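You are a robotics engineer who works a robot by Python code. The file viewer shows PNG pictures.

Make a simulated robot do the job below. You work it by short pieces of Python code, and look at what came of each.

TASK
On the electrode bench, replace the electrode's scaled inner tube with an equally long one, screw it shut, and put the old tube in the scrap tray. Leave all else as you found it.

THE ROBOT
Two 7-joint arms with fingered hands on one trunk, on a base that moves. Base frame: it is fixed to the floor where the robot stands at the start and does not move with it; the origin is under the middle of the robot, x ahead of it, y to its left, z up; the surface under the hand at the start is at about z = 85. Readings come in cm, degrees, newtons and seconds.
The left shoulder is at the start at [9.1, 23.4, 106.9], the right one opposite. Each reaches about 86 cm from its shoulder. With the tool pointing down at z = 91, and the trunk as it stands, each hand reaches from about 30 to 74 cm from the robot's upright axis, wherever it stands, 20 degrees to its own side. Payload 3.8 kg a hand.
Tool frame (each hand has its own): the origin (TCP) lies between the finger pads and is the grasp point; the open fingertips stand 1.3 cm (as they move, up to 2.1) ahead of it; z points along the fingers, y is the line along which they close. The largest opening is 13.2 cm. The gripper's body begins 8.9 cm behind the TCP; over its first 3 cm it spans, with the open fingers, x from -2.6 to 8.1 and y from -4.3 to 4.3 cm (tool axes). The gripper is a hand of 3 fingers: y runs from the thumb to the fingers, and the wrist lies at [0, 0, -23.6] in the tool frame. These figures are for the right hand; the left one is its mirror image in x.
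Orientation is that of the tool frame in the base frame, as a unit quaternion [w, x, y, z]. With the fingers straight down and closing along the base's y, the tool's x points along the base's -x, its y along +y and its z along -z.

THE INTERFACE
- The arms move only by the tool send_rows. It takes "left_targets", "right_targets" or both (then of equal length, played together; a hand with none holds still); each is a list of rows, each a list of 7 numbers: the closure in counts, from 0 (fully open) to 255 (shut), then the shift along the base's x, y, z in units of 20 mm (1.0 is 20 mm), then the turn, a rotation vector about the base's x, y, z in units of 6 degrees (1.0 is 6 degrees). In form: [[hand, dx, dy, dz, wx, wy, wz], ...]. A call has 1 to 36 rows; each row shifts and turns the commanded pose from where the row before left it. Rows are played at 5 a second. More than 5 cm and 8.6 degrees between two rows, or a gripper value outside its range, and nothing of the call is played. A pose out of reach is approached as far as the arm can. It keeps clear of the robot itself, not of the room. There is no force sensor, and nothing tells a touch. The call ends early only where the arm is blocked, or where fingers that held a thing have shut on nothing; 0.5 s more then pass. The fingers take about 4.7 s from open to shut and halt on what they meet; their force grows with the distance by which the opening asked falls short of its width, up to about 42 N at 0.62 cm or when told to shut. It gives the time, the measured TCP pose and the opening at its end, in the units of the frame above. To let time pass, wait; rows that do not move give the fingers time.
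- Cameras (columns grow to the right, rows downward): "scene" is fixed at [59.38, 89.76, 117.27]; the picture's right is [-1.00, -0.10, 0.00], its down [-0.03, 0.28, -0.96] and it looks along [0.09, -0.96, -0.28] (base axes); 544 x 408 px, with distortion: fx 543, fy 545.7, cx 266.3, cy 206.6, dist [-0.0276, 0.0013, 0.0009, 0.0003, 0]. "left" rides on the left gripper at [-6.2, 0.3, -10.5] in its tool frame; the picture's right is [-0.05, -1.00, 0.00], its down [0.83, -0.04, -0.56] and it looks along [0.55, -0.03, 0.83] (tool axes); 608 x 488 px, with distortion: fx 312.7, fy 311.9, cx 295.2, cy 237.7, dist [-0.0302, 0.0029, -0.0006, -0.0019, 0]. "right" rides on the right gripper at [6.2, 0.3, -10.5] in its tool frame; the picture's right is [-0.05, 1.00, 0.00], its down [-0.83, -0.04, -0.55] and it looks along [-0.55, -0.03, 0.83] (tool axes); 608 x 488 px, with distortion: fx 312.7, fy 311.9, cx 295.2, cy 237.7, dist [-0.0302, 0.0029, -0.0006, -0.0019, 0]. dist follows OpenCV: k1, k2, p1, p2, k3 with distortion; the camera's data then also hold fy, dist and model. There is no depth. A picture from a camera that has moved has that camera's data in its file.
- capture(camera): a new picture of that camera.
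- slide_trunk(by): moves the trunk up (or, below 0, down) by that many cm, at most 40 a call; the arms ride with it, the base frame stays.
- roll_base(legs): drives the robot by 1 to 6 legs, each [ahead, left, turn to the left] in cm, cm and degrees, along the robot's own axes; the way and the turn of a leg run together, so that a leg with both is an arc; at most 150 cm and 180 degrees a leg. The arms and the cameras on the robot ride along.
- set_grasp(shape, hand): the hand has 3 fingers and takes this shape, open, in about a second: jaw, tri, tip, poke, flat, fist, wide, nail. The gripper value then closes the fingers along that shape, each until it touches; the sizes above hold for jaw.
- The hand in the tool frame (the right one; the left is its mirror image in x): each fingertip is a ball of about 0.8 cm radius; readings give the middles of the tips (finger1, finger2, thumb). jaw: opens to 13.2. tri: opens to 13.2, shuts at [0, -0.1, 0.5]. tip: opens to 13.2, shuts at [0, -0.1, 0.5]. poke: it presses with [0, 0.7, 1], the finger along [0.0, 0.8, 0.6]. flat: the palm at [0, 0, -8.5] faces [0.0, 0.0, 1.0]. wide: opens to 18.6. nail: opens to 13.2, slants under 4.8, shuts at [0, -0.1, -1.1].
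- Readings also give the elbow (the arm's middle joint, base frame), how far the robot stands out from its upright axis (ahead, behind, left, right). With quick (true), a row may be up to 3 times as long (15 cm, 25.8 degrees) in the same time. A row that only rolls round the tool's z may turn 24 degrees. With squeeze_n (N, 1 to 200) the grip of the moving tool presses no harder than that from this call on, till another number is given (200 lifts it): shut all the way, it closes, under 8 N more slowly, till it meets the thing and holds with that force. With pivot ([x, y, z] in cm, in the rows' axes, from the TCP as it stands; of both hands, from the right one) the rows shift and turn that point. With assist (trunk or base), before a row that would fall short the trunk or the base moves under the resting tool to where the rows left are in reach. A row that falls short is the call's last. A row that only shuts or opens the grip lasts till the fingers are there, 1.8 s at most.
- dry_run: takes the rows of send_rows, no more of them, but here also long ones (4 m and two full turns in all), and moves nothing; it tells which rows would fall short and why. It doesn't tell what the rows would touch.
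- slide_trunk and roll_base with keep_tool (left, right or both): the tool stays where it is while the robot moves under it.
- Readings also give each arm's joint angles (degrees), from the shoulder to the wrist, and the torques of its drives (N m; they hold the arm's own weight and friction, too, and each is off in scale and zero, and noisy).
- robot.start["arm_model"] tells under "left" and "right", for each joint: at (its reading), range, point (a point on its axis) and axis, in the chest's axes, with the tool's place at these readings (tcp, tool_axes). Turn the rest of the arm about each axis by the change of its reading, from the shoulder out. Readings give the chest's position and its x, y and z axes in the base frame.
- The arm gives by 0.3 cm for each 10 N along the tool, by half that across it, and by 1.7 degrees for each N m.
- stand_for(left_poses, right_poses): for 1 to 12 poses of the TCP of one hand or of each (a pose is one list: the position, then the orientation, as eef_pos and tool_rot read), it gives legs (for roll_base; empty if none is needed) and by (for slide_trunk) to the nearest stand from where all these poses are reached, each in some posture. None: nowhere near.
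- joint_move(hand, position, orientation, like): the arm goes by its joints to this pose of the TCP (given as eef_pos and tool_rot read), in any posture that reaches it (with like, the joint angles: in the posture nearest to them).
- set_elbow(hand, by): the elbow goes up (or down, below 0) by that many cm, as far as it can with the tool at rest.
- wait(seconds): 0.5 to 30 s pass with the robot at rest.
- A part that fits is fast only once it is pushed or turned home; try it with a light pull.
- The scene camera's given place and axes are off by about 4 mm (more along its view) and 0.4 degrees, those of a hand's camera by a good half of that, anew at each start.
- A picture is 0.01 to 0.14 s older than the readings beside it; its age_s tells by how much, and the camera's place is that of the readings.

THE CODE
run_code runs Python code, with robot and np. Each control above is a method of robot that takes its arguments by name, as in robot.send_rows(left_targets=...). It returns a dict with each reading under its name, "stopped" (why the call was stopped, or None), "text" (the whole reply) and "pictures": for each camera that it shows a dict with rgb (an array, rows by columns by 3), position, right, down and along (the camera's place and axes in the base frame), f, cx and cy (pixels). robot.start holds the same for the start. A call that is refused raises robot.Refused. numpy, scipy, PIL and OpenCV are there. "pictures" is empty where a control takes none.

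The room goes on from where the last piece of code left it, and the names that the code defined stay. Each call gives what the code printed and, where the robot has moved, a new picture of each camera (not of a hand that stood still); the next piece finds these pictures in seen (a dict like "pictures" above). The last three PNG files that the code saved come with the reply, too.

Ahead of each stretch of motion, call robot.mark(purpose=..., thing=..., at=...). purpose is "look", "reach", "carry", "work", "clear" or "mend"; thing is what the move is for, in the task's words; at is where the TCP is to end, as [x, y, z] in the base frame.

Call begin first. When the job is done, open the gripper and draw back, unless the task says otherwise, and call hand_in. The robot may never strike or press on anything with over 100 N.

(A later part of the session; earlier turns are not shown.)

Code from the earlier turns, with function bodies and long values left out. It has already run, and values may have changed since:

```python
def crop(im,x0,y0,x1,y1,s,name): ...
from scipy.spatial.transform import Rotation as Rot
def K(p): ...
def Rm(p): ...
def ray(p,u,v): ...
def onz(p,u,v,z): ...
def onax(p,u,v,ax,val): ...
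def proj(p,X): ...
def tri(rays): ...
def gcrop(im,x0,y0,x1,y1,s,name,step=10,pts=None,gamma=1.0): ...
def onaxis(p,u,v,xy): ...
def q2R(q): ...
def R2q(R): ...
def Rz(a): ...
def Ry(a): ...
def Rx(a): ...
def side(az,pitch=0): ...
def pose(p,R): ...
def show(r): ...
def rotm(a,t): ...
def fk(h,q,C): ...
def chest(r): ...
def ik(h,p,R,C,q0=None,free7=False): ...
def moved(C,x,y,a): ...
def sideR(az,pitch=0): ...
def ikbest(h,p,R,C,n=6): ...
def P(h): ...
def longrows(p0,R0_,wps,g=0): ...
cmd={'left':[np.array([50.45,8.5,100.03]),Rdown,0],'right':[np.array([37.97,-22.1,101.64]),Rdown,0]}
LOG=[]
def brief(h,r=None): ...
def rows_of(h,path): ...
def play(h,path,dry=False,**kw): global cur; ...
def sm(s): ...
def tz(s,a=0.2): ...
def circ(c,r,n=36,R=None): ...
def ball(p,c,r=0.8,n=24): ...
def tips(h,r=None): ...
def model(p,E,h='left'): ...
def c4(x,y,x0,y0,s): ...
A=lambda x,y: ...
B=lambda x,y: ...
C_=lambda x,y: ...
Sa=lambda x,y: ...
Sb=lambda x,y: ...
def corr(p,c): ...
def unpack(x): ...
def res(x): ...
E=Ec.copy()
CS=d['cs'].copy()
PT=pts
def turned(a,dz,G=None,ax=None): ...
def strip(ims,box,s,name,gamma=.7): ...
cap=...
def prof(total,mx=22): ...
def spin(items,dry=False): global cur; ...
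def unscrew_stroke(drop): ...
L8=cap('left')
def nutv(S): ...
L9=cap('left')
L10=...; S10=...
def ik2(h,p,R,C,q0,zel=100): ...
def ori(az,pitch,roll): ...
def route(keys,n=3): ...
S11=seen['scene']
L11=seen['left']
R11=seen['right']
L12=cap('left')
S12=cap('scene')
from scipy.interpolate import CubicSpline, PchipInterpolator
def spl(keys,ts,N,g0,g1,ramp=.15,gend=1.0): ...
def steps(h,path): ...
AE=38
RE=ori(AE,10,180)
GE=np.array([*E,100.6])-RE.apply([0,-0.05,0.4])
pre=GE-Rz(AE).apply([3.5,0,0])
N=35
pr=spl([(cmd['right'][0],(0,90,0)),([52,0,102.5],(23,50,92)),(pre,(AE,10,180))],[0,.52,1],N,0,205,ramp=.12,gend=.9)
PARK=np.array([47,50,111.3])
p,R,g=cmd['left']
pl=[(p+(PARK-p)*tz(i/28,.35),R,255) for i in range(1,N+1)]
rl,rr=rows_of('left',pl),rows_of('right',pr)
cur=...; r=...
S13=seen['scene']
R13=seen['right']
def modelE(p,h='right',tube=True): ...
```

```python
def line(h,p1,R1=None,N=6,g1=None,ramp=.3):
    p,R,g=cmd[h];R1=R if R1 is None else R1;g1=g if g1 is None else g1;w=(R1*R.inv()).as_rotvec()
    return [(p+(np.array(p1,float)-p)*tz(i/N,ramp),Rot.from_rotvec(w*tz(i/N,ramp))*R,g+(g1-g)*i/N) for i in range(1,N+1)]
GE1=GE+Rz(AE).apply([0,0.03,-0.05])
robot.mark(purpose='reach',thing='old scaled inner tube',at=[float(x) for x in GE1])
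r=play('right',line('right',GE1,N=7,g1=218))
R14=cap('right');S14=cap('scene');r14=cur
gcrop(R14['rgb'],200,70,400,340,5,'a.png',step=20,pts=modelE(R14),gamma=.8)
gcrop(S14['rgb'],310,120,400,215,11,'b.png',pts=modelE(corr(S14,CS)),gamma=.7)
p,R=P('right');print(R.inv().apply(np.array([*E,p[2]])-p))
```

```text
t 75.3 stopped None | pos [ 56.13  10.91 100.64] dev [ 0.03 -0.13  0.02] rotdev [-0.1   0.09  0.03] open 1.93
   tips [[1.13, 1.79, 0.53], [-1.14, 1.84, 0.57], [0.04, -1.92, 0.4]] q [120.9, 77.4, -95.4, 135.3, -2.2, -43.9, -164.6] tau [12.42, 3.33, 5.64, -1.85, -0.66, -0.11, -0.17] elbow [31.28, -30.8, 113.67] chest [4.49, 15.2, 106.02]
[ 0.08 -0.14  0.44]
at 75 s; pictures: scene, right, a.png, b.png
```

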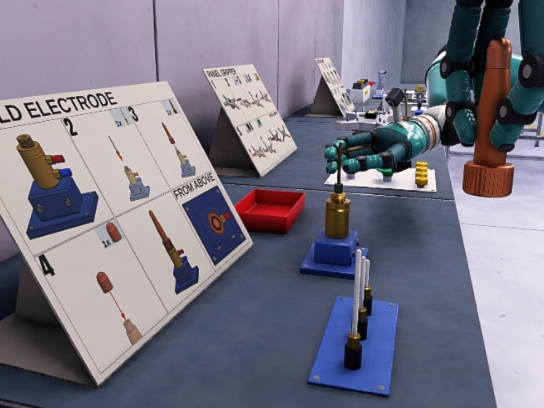

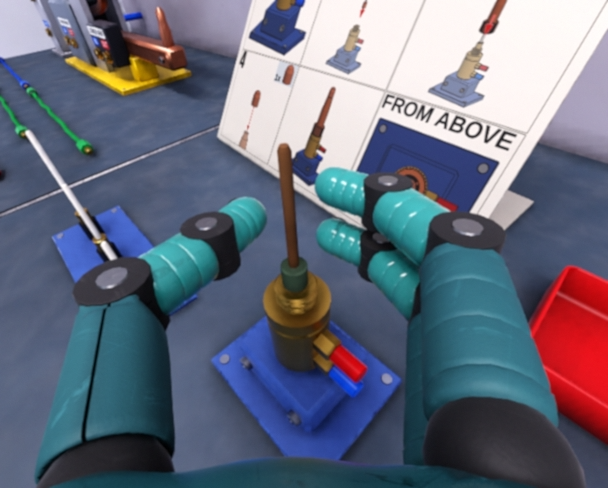

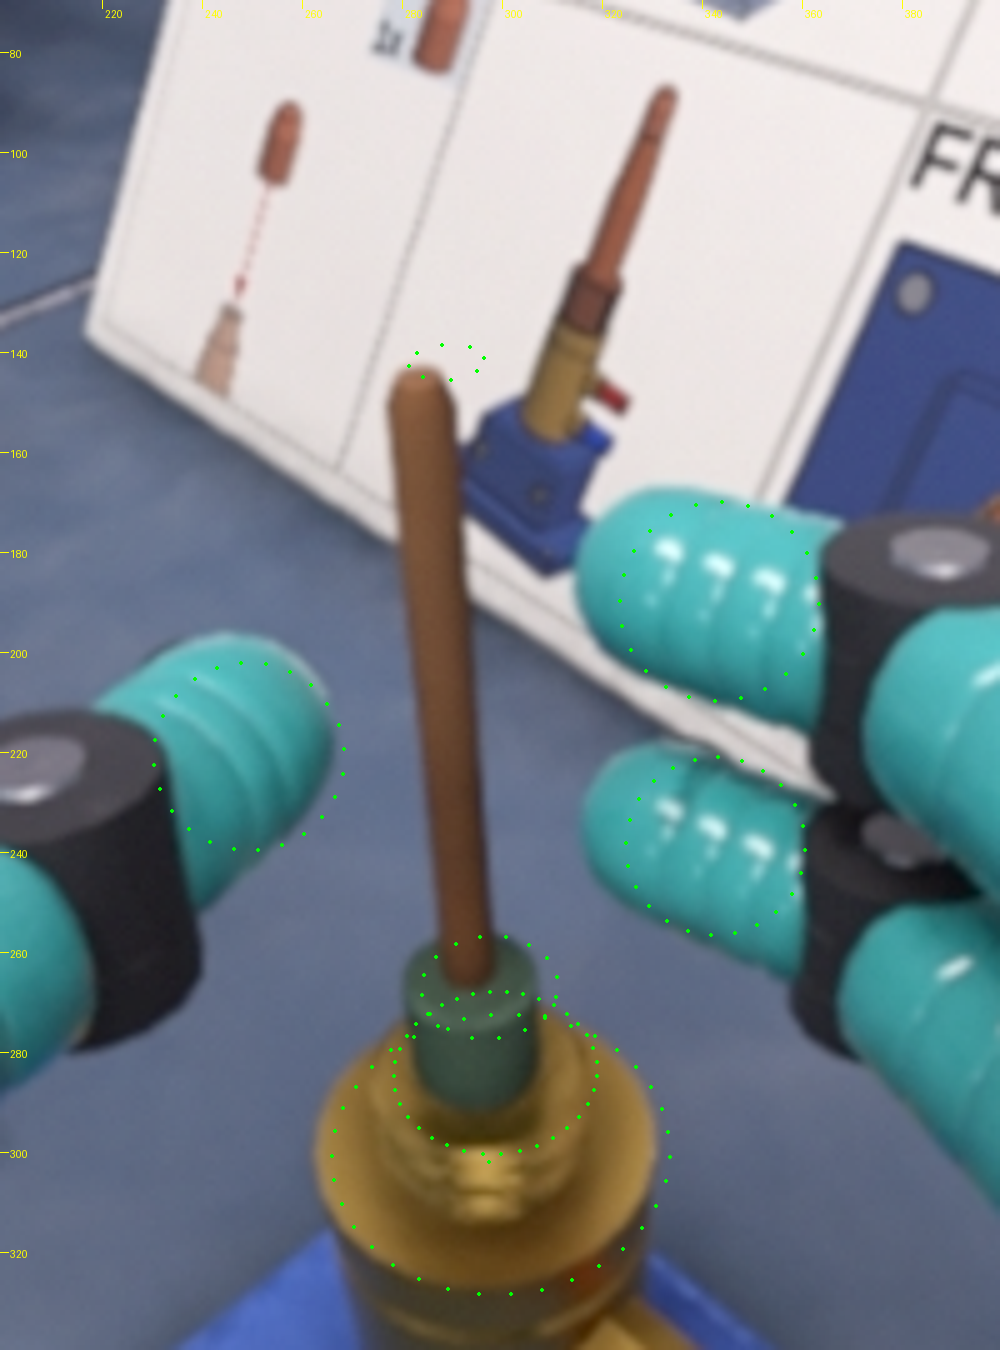

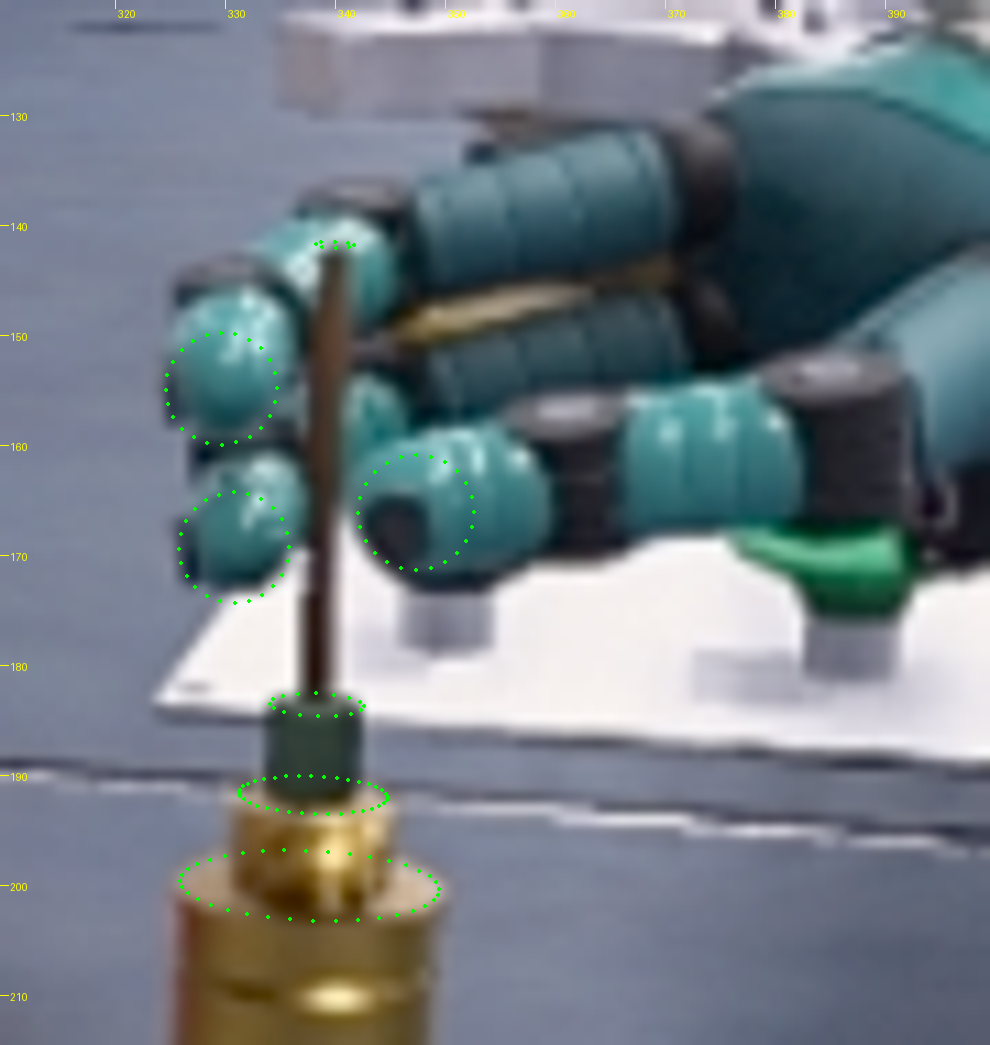

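```python
p,R,g=cmd['right']
r=play('right',[(p,R,255)],squeeze_n=25)
R15=cap('right');S15=cap('scene');r15=cur
strip([R14,R15],(230,130,370,340),5,'a.png',.8)
strip([S14,S15],(315,130,375,215),11,'b.png')
print(cur['left_opening'],cur['left_fingertips'])
```

```text
t 76.8 stopped None | pos [ 56.58  11.41 100.57] dev [ 0.48  0.37 -0.05] rotdev [-0.24 -0.05 -0.13] open 0.0
   tips [[1.21, 0.16, 0.28], [-1.19, 0.49, 0.5], [-0.01, -0.46, 0.19]] q [121.0, 76.8, -95.3, 134.7, -2.1, -43.9, -164.7] tau [10.45, 3.8, 4.44, 0.99, -0.37, -0.1, 0.03] elbow [31.68, -30.62, 114.11] chest [4.68, 15.09, 105.9]
1.37 [[-1.18, 1.3, 0.5], [1.19, 1.21, 0.55], [0.03, -1.28, 0.29]]
at 77 s; pictures: scene, right, a.png, b.png
```

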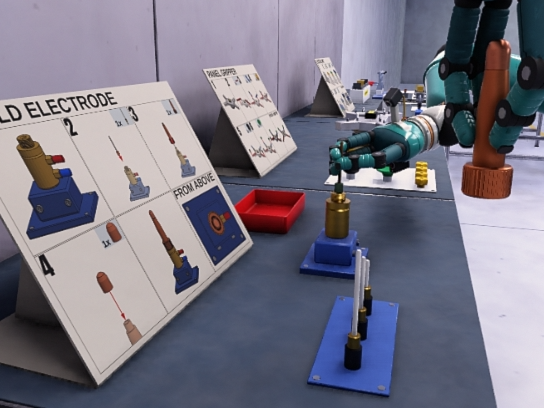

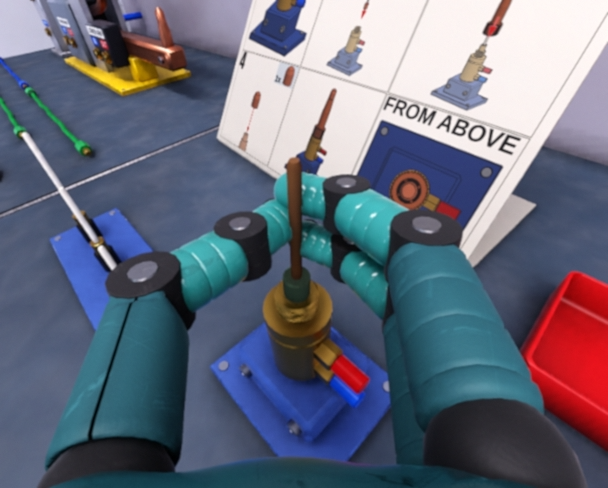

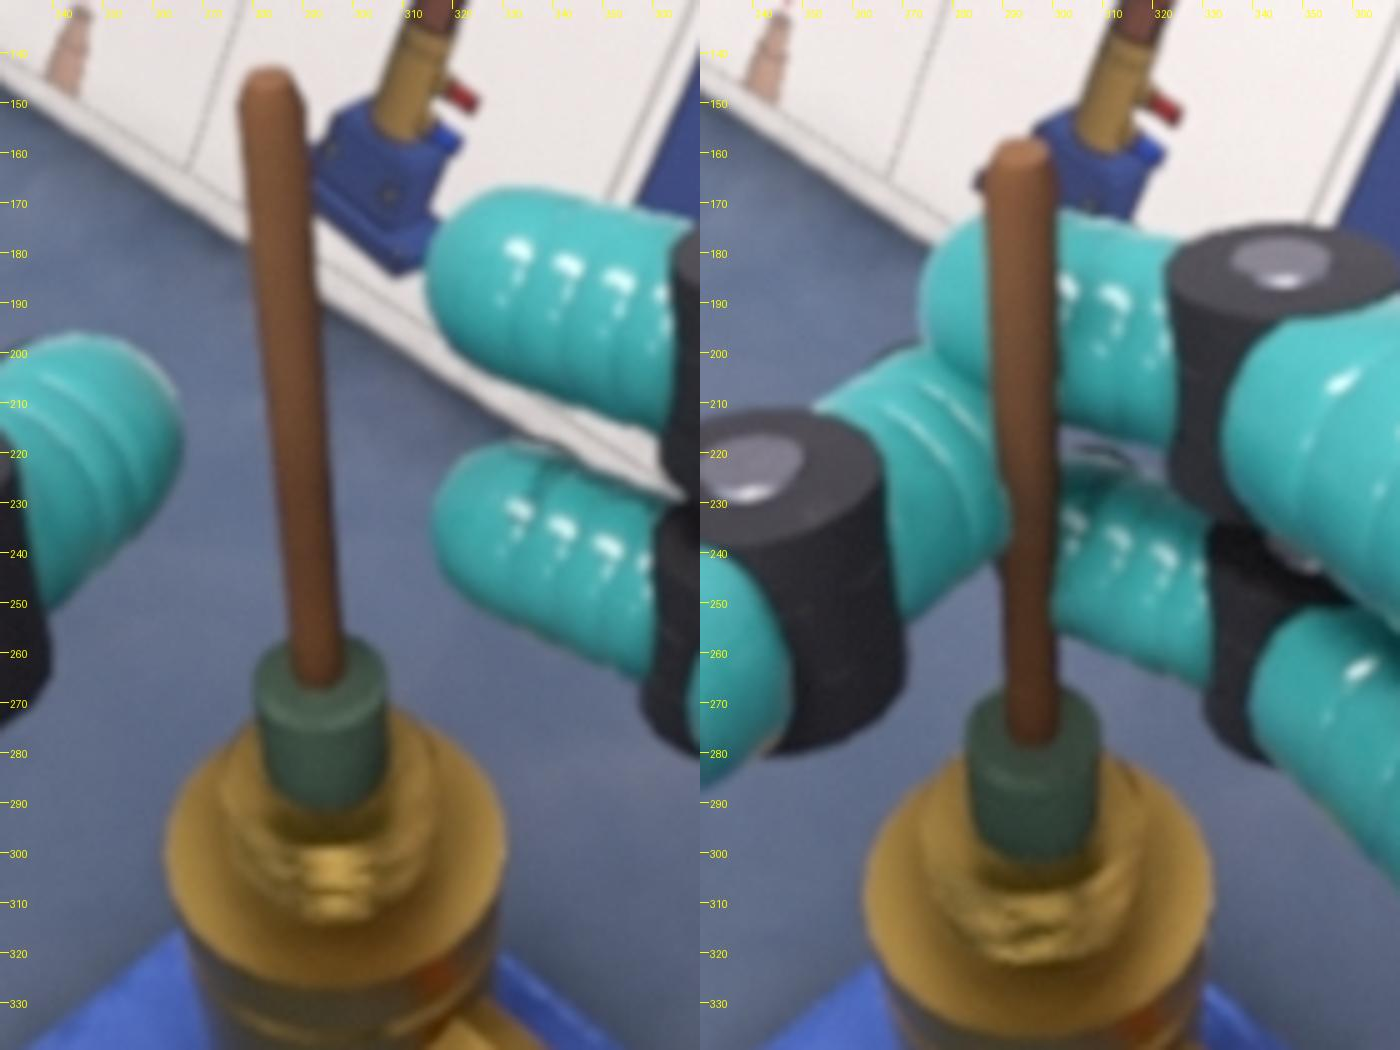

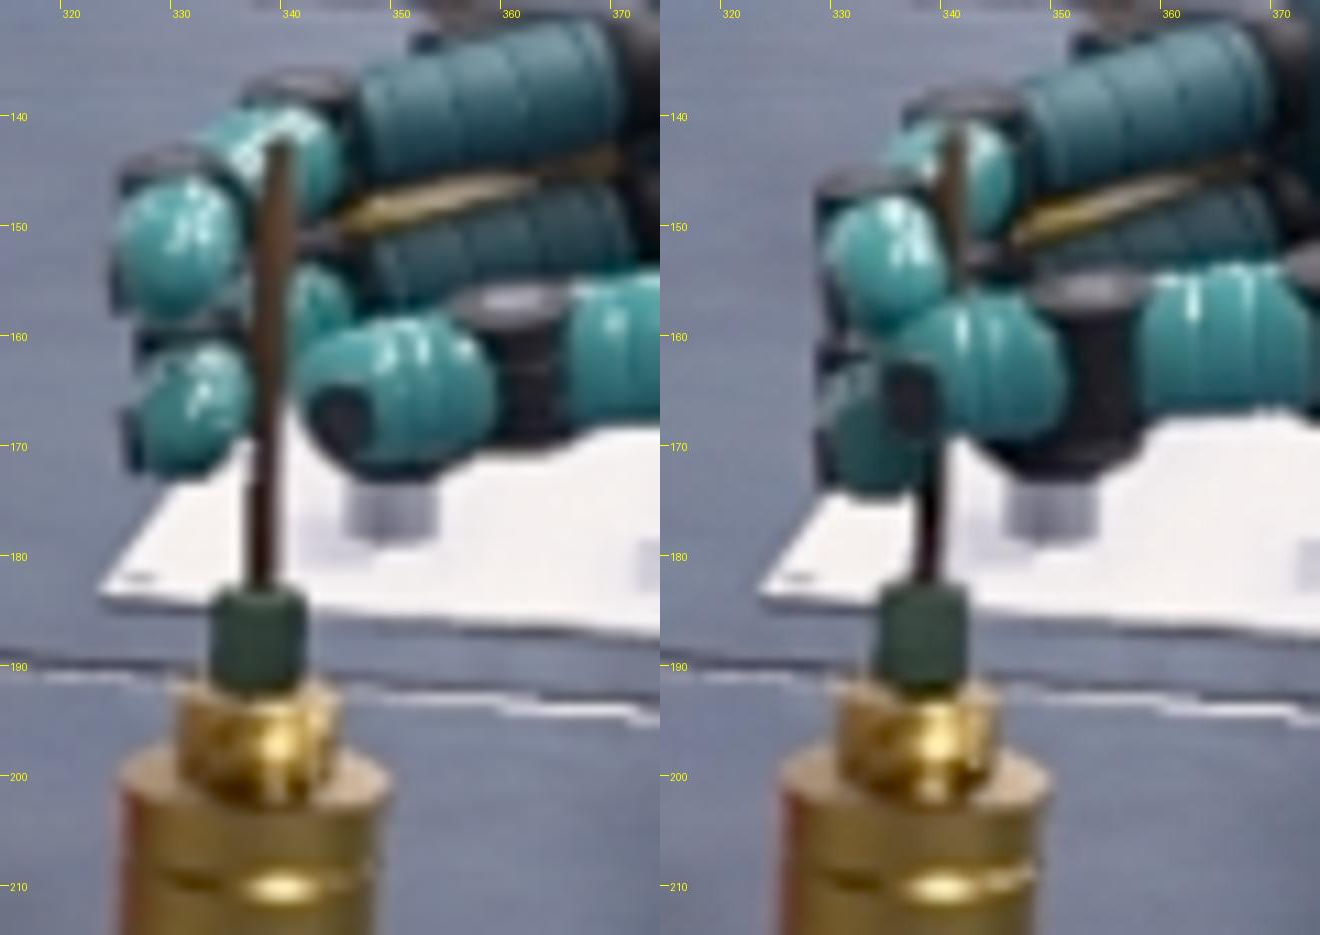

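```python
RE=ori(AE,0,180)
GE=np.array([*E,100.4])-RE.apply([0,-0.1,0.55])
p,R,g=cmd['right']
cmd['right'][2]=224
path=[(p,R,224)]+line('right',GE,RE,N=4)
cmd['right'][2]=255
r=play('right',path+[(GE+[0,0,4],RE,224)],dry=True)
if 'fall short' not in r['text']:
    robot.mark(purpose='mend',thing='old scaled inner tube (grip anew)',at=[float(x) for x in GE])
    r=play('right',path)
    R16=cap('right');S16=cap('scene');r16=cur
    strip([R14,R16],(230,130,370,340),5,'a.png',.8)
    strip([S14,S16],(315,130,375,215),11,'b.png')
```

```text
every row is in reach
right fingertips at the last pose, as now bent (base frame): [[56.3, 10.8, 105.6], [56.7, 10.7, 103.2], [55.7, 11.2, 104.4]]
t 79.0 stopped None | pos [ 55.99  10.84 100.47] dev [-0.04 -0.04  0.07] rotdev [0.13 0.13 0.13] open 1.66
   tips [[1.14, 1.61, 0.55], [-1.21, 1.59, 0.48], [-0.05, -1.66, 0.42]] q [111.4, 75.8, -94.0, 134.8, -24.5, -49.0, -153.9] tau [11.85, 3.23, 5.75, -0.72, -0.77, -0.25, -0.09] elbow [31.64, -31.54, 110.6] chest [4.56, 15.16, 106.07]
at 79 s; pictures: scene, right, a.png, b.png
```

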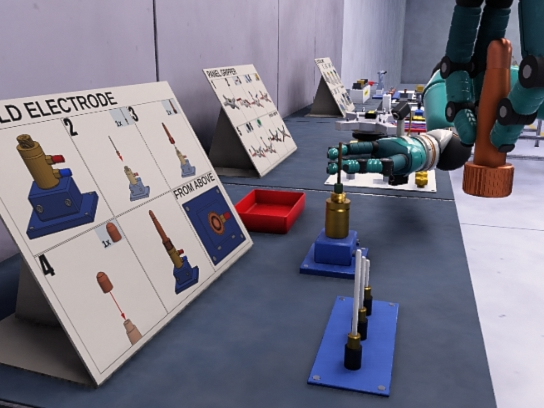

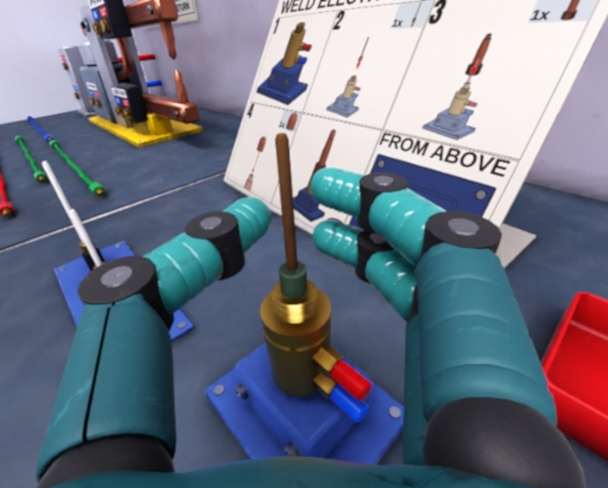

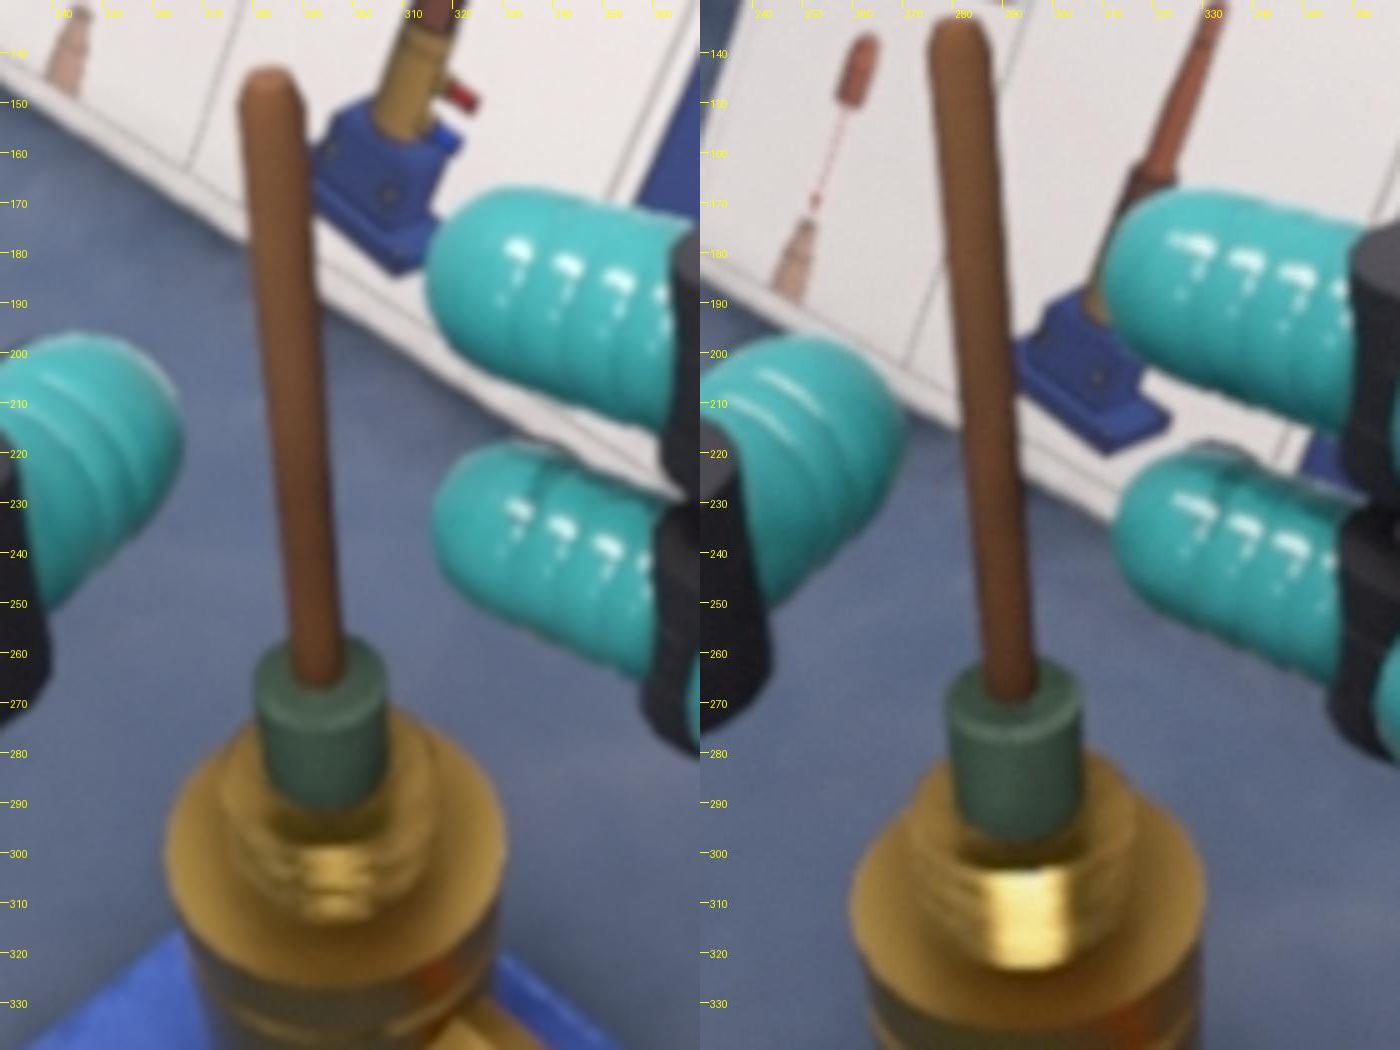

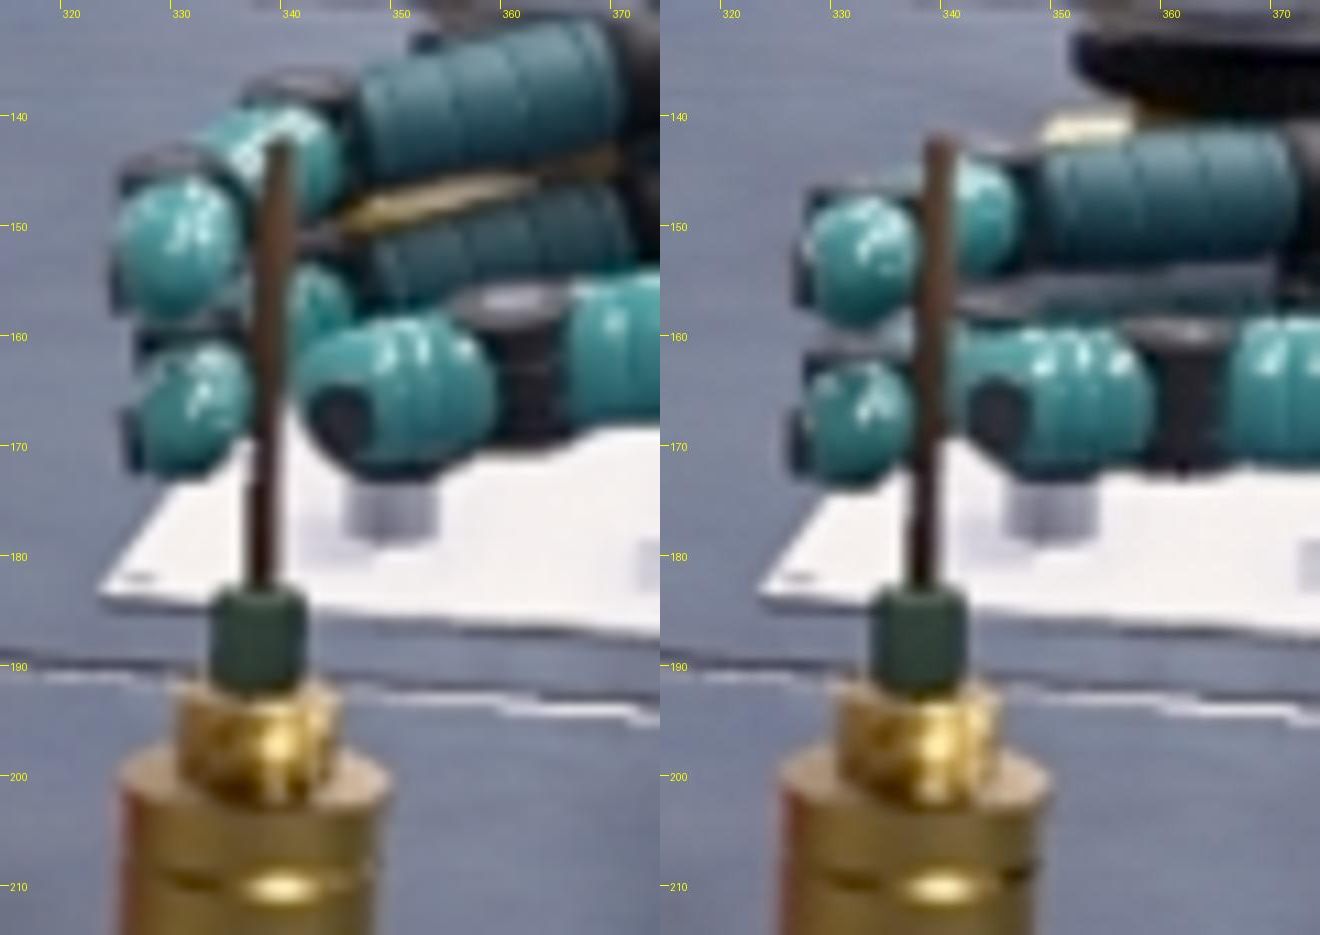

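```python
p,R,g=cmd['right']
robot.mark(purpose='reach',thing='old scaled inner tube',at=[float(x) for x in GE])
r=play('right',[(p,R,255)],squeeze_n=7)
R17=cap('right');S17=cap('scene');r17=cur
strip([R16,R17],(230,120,370,340),5,'a.png',.8)
strip([S16,S17],(315,130,375,215),11,'b.png')
```

```text
t 80.3 stopped None | pos [ 55.99  10.86 100.45] dev [-0.04 -0.02  0.05] rotdev [0.05 0.1  0.05] open 0.1
   tips [[1.22, 0.89, 0.52], [-1.2, 0.8, 0.5], [0.04, -0.89, 0.45]] q [111.4, 75.8, -94.0, 134.8, -24.5, -49.0, -153.8] tau [12.03, 3.63, 5.51, -0.54, -0.75, -0.31, -0.15] elbow [31.64, -31.54, 110.6] chest [4.56, 15.16, 106.07]
at 80 s; pictures: scene, right, a.png, b.png
```

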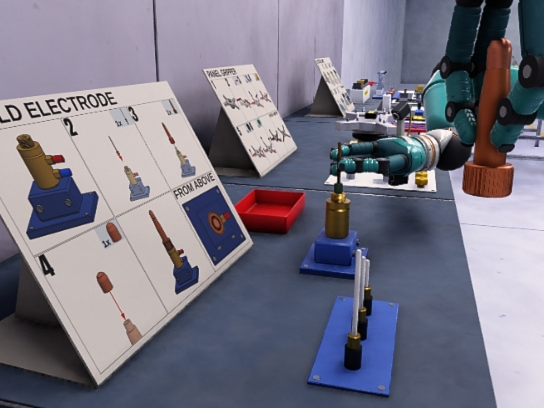

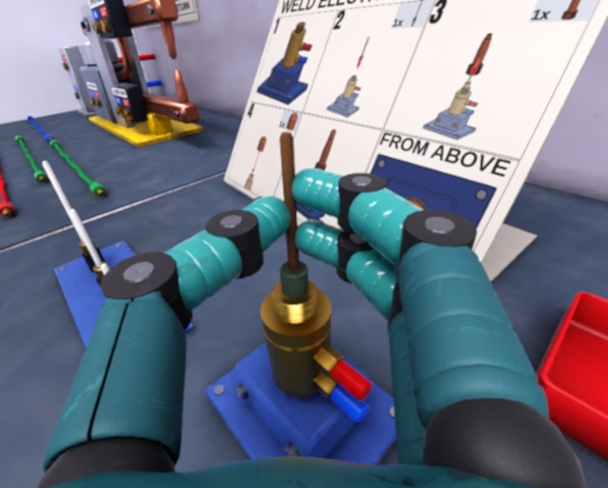

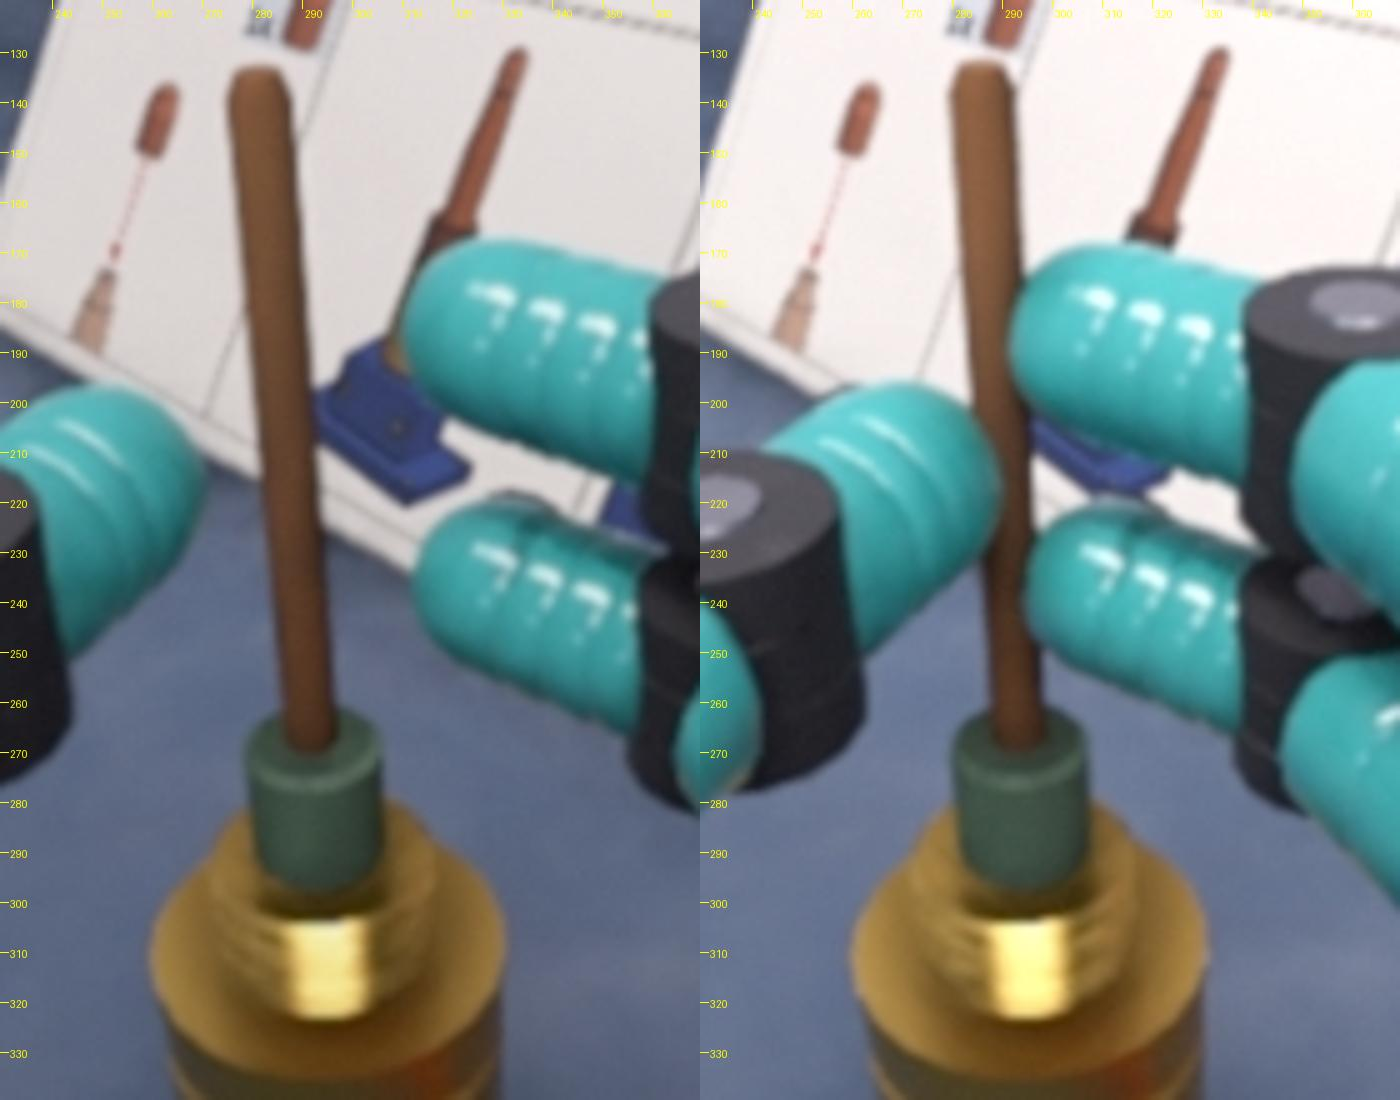

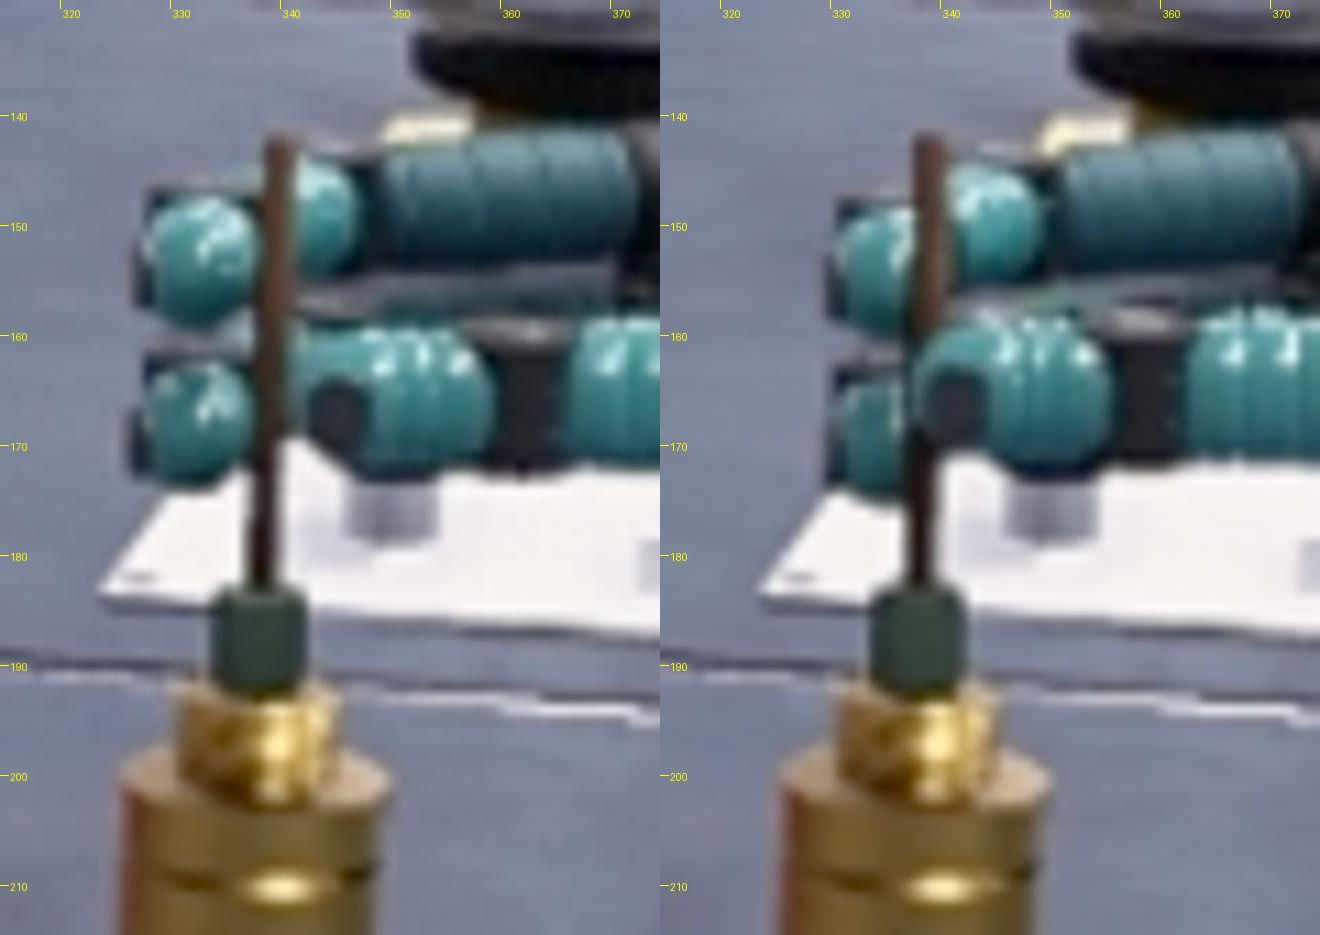

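```python
robot.mark(purpose='work',thing='old scaled inner tube (pull out)',at=[float(x) for x in GE+[0,0,3.5]])
r=play('right',line('right',GE+[0,0,1.0],N=5))
R18=cap('right');S18=cap('scene');r18=cur
strip([R17,R18],(230,120,370,360),5,'a.png',.8)
strip([S17,S18],(315,125,375,215),11,'b.png')
```

```text
t 81.5 stopped None | pos [ 56.    10.8  101.47] dev [-0.03 -0.08  0.07] rotdev [0.13 0.13 0.13] open 0.2
   tips [[1.22, 0.89, 0.52], [-1.2, 0.8, 0.5], [0.04, -0.89, 0.45]] q [112.9, 76.5, -93.7, 135.3, -22.4, -48.5, -154.5] tau [12.36, 3.81, 5.57, -0.58, -0.7, -0.38, -0.18] elbow [31.79, -31.47, 111.71] chest [4.56, 15.16, 106.08]
at 82 s; pictures: scene, right, a.png, b.png
```

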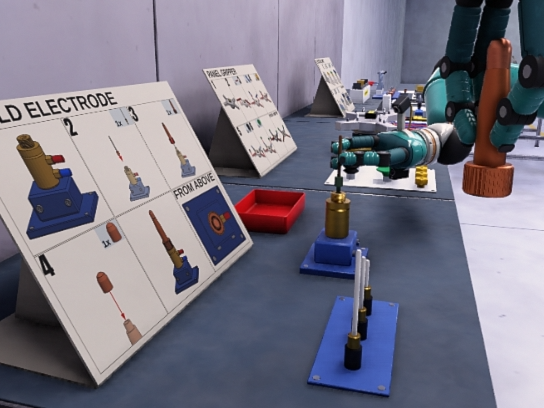

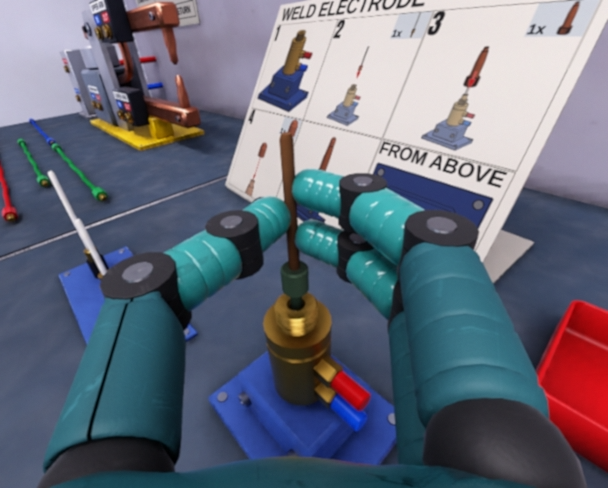

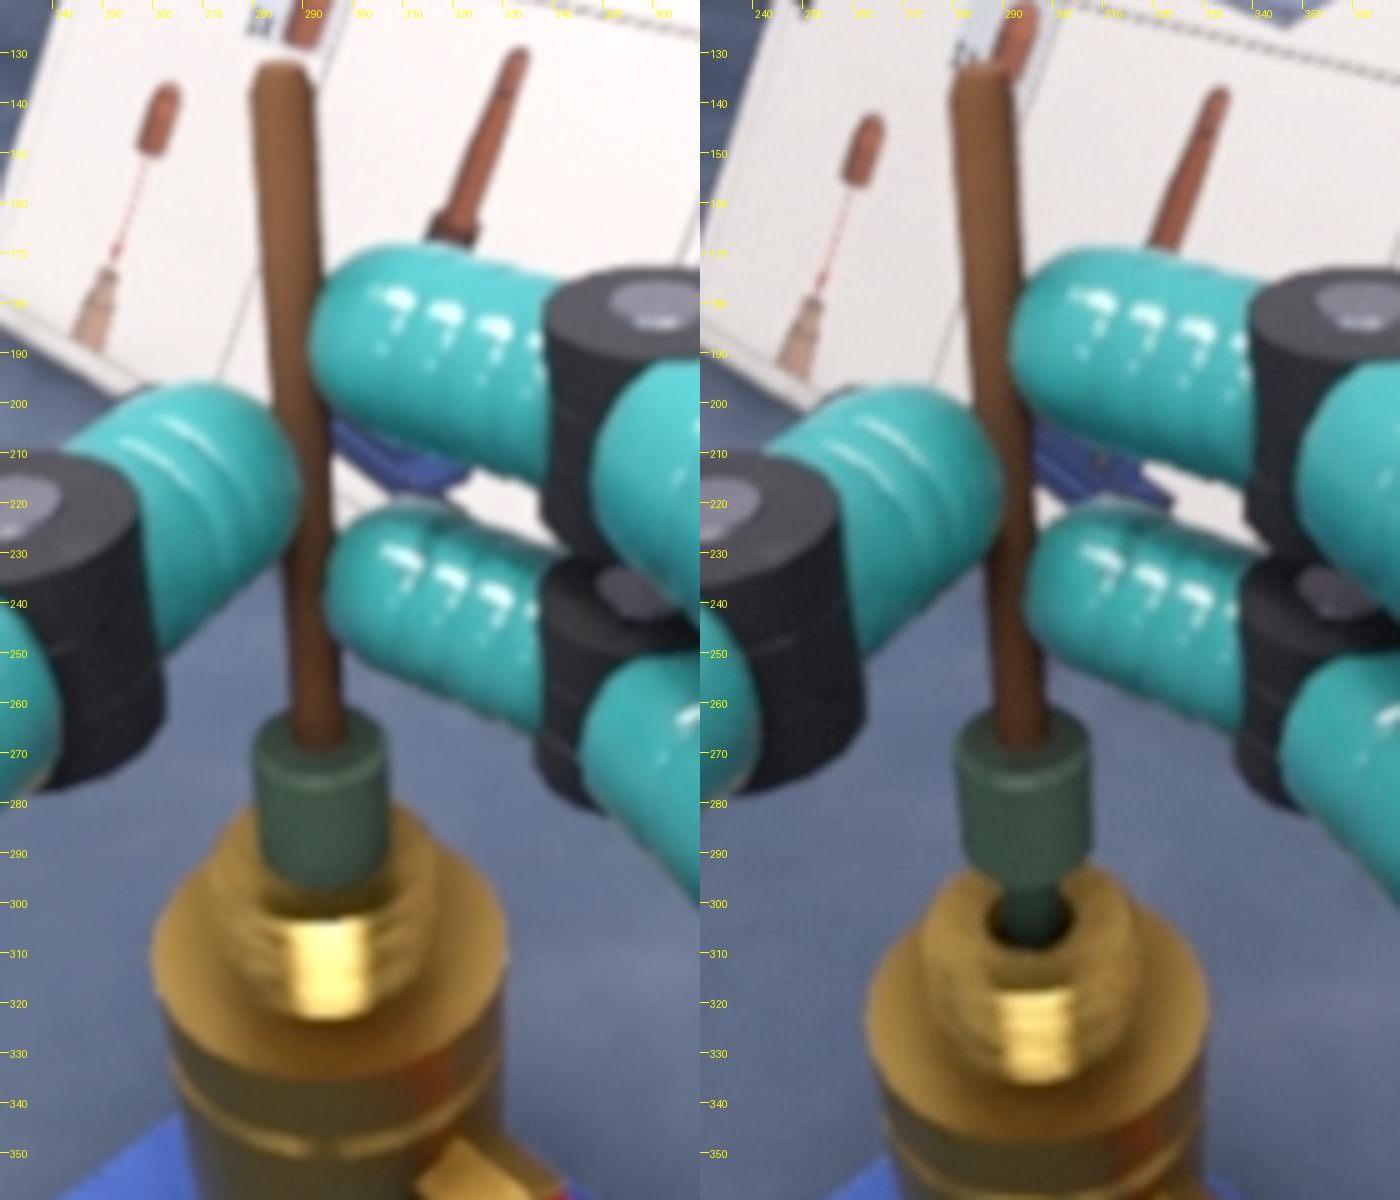

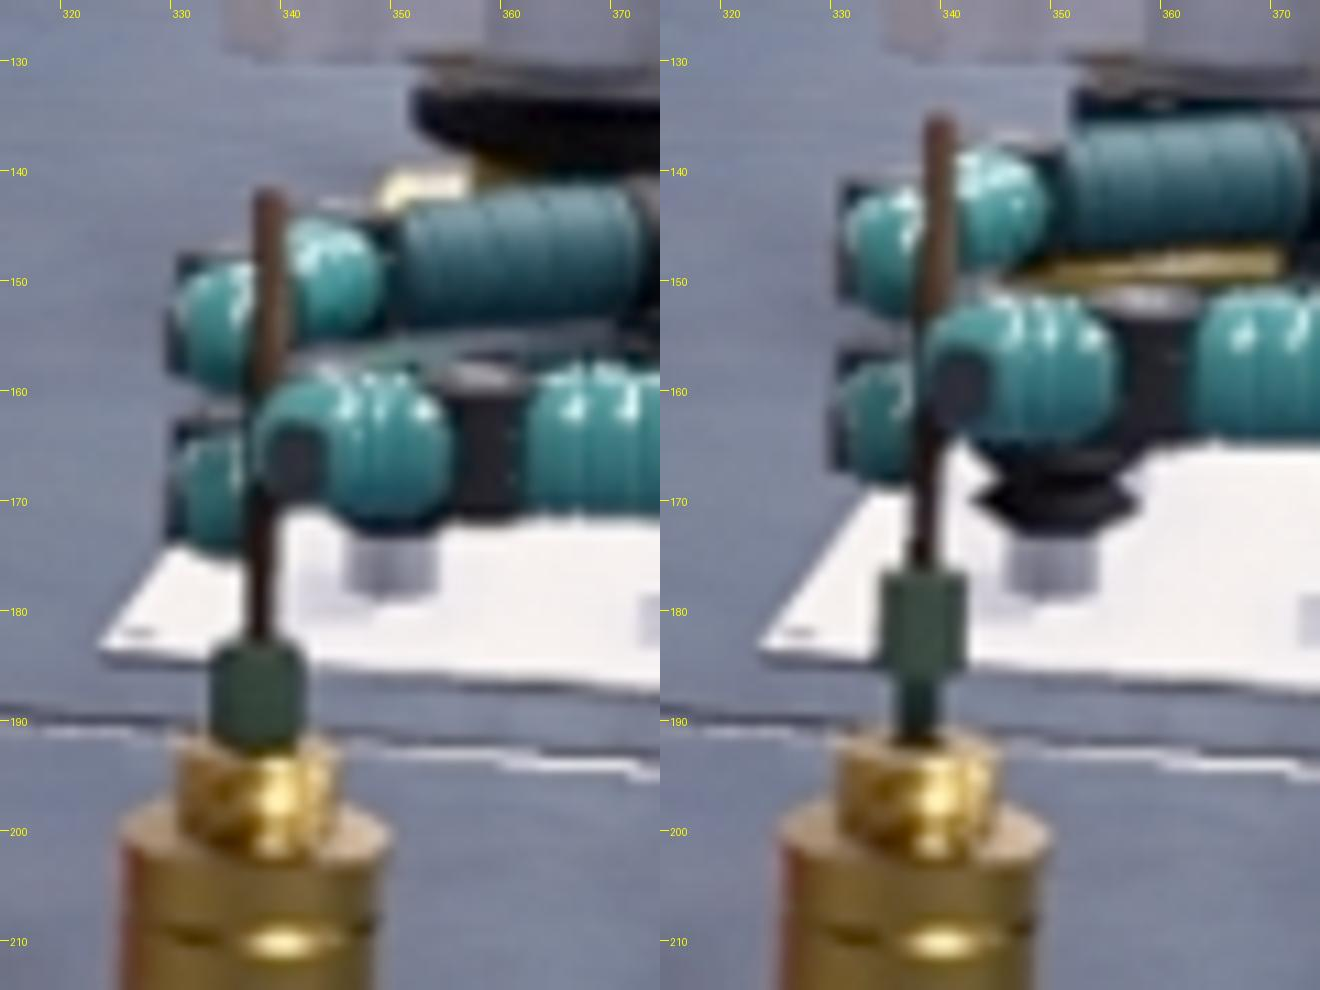

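```python
r=play('right',line('right',GE+[0,0,3.0],N=5))
R19=cap('right');S19=cap('scene');r19=cur
strip([R18,R19],(230,120,370,380),5,'a.png',.8)
strip([S18,S19],(315,115,375,215),11,'b.png')
gcrop(R11['rgb'],210,310,440,430,6,'c.png',gamma=.8)
for q in [(224,343),(225,392),(343.5,398),(361,352)]: print(onz(R11,*q,88.3))
for q in [(230,323),(356,331)]: print(onz(R11,*q,85.1))
print('board',onz(R11,399,354,85.1),onz(R11,359,421,85.1))
```

```text
t 82.8 stopped None | pos [ 56.17  10.79 103.35] dev [ 0.14 -0.09 -0.05] rotdev [0.13 0.13 0.13] open 0.21
   tips [[1.22, 0.89, 0.52], [-1.2, 0.8, 0.5], [0.04, -0.89, 0.45]] q [115.8, 77.7, -93.0, 135.7, -18.5, -47.3, -155.6] tau [12.36, 3.27, 5.78, -1.45, -0.72, -0.25, -0.15] elbow [30.86, -31.59, 112.35] chest [4.56, 15.16, 106.07]
[ 62.04 -16.99  88.3 ]
[ 72.62 -18.82  88.3 ]
[75.14 -2.44 88.3 ]
[64.73 -0.68 88.3 ]
[ 62.24 -16.86  85.1 ]
[64.72 -0.78 85.1 ]
board [70.03  5.53 85.1 ] [88.83  1.15 85.1 ]
at 83 s; pictures: scene, right, a.png, b.png, c.png
```

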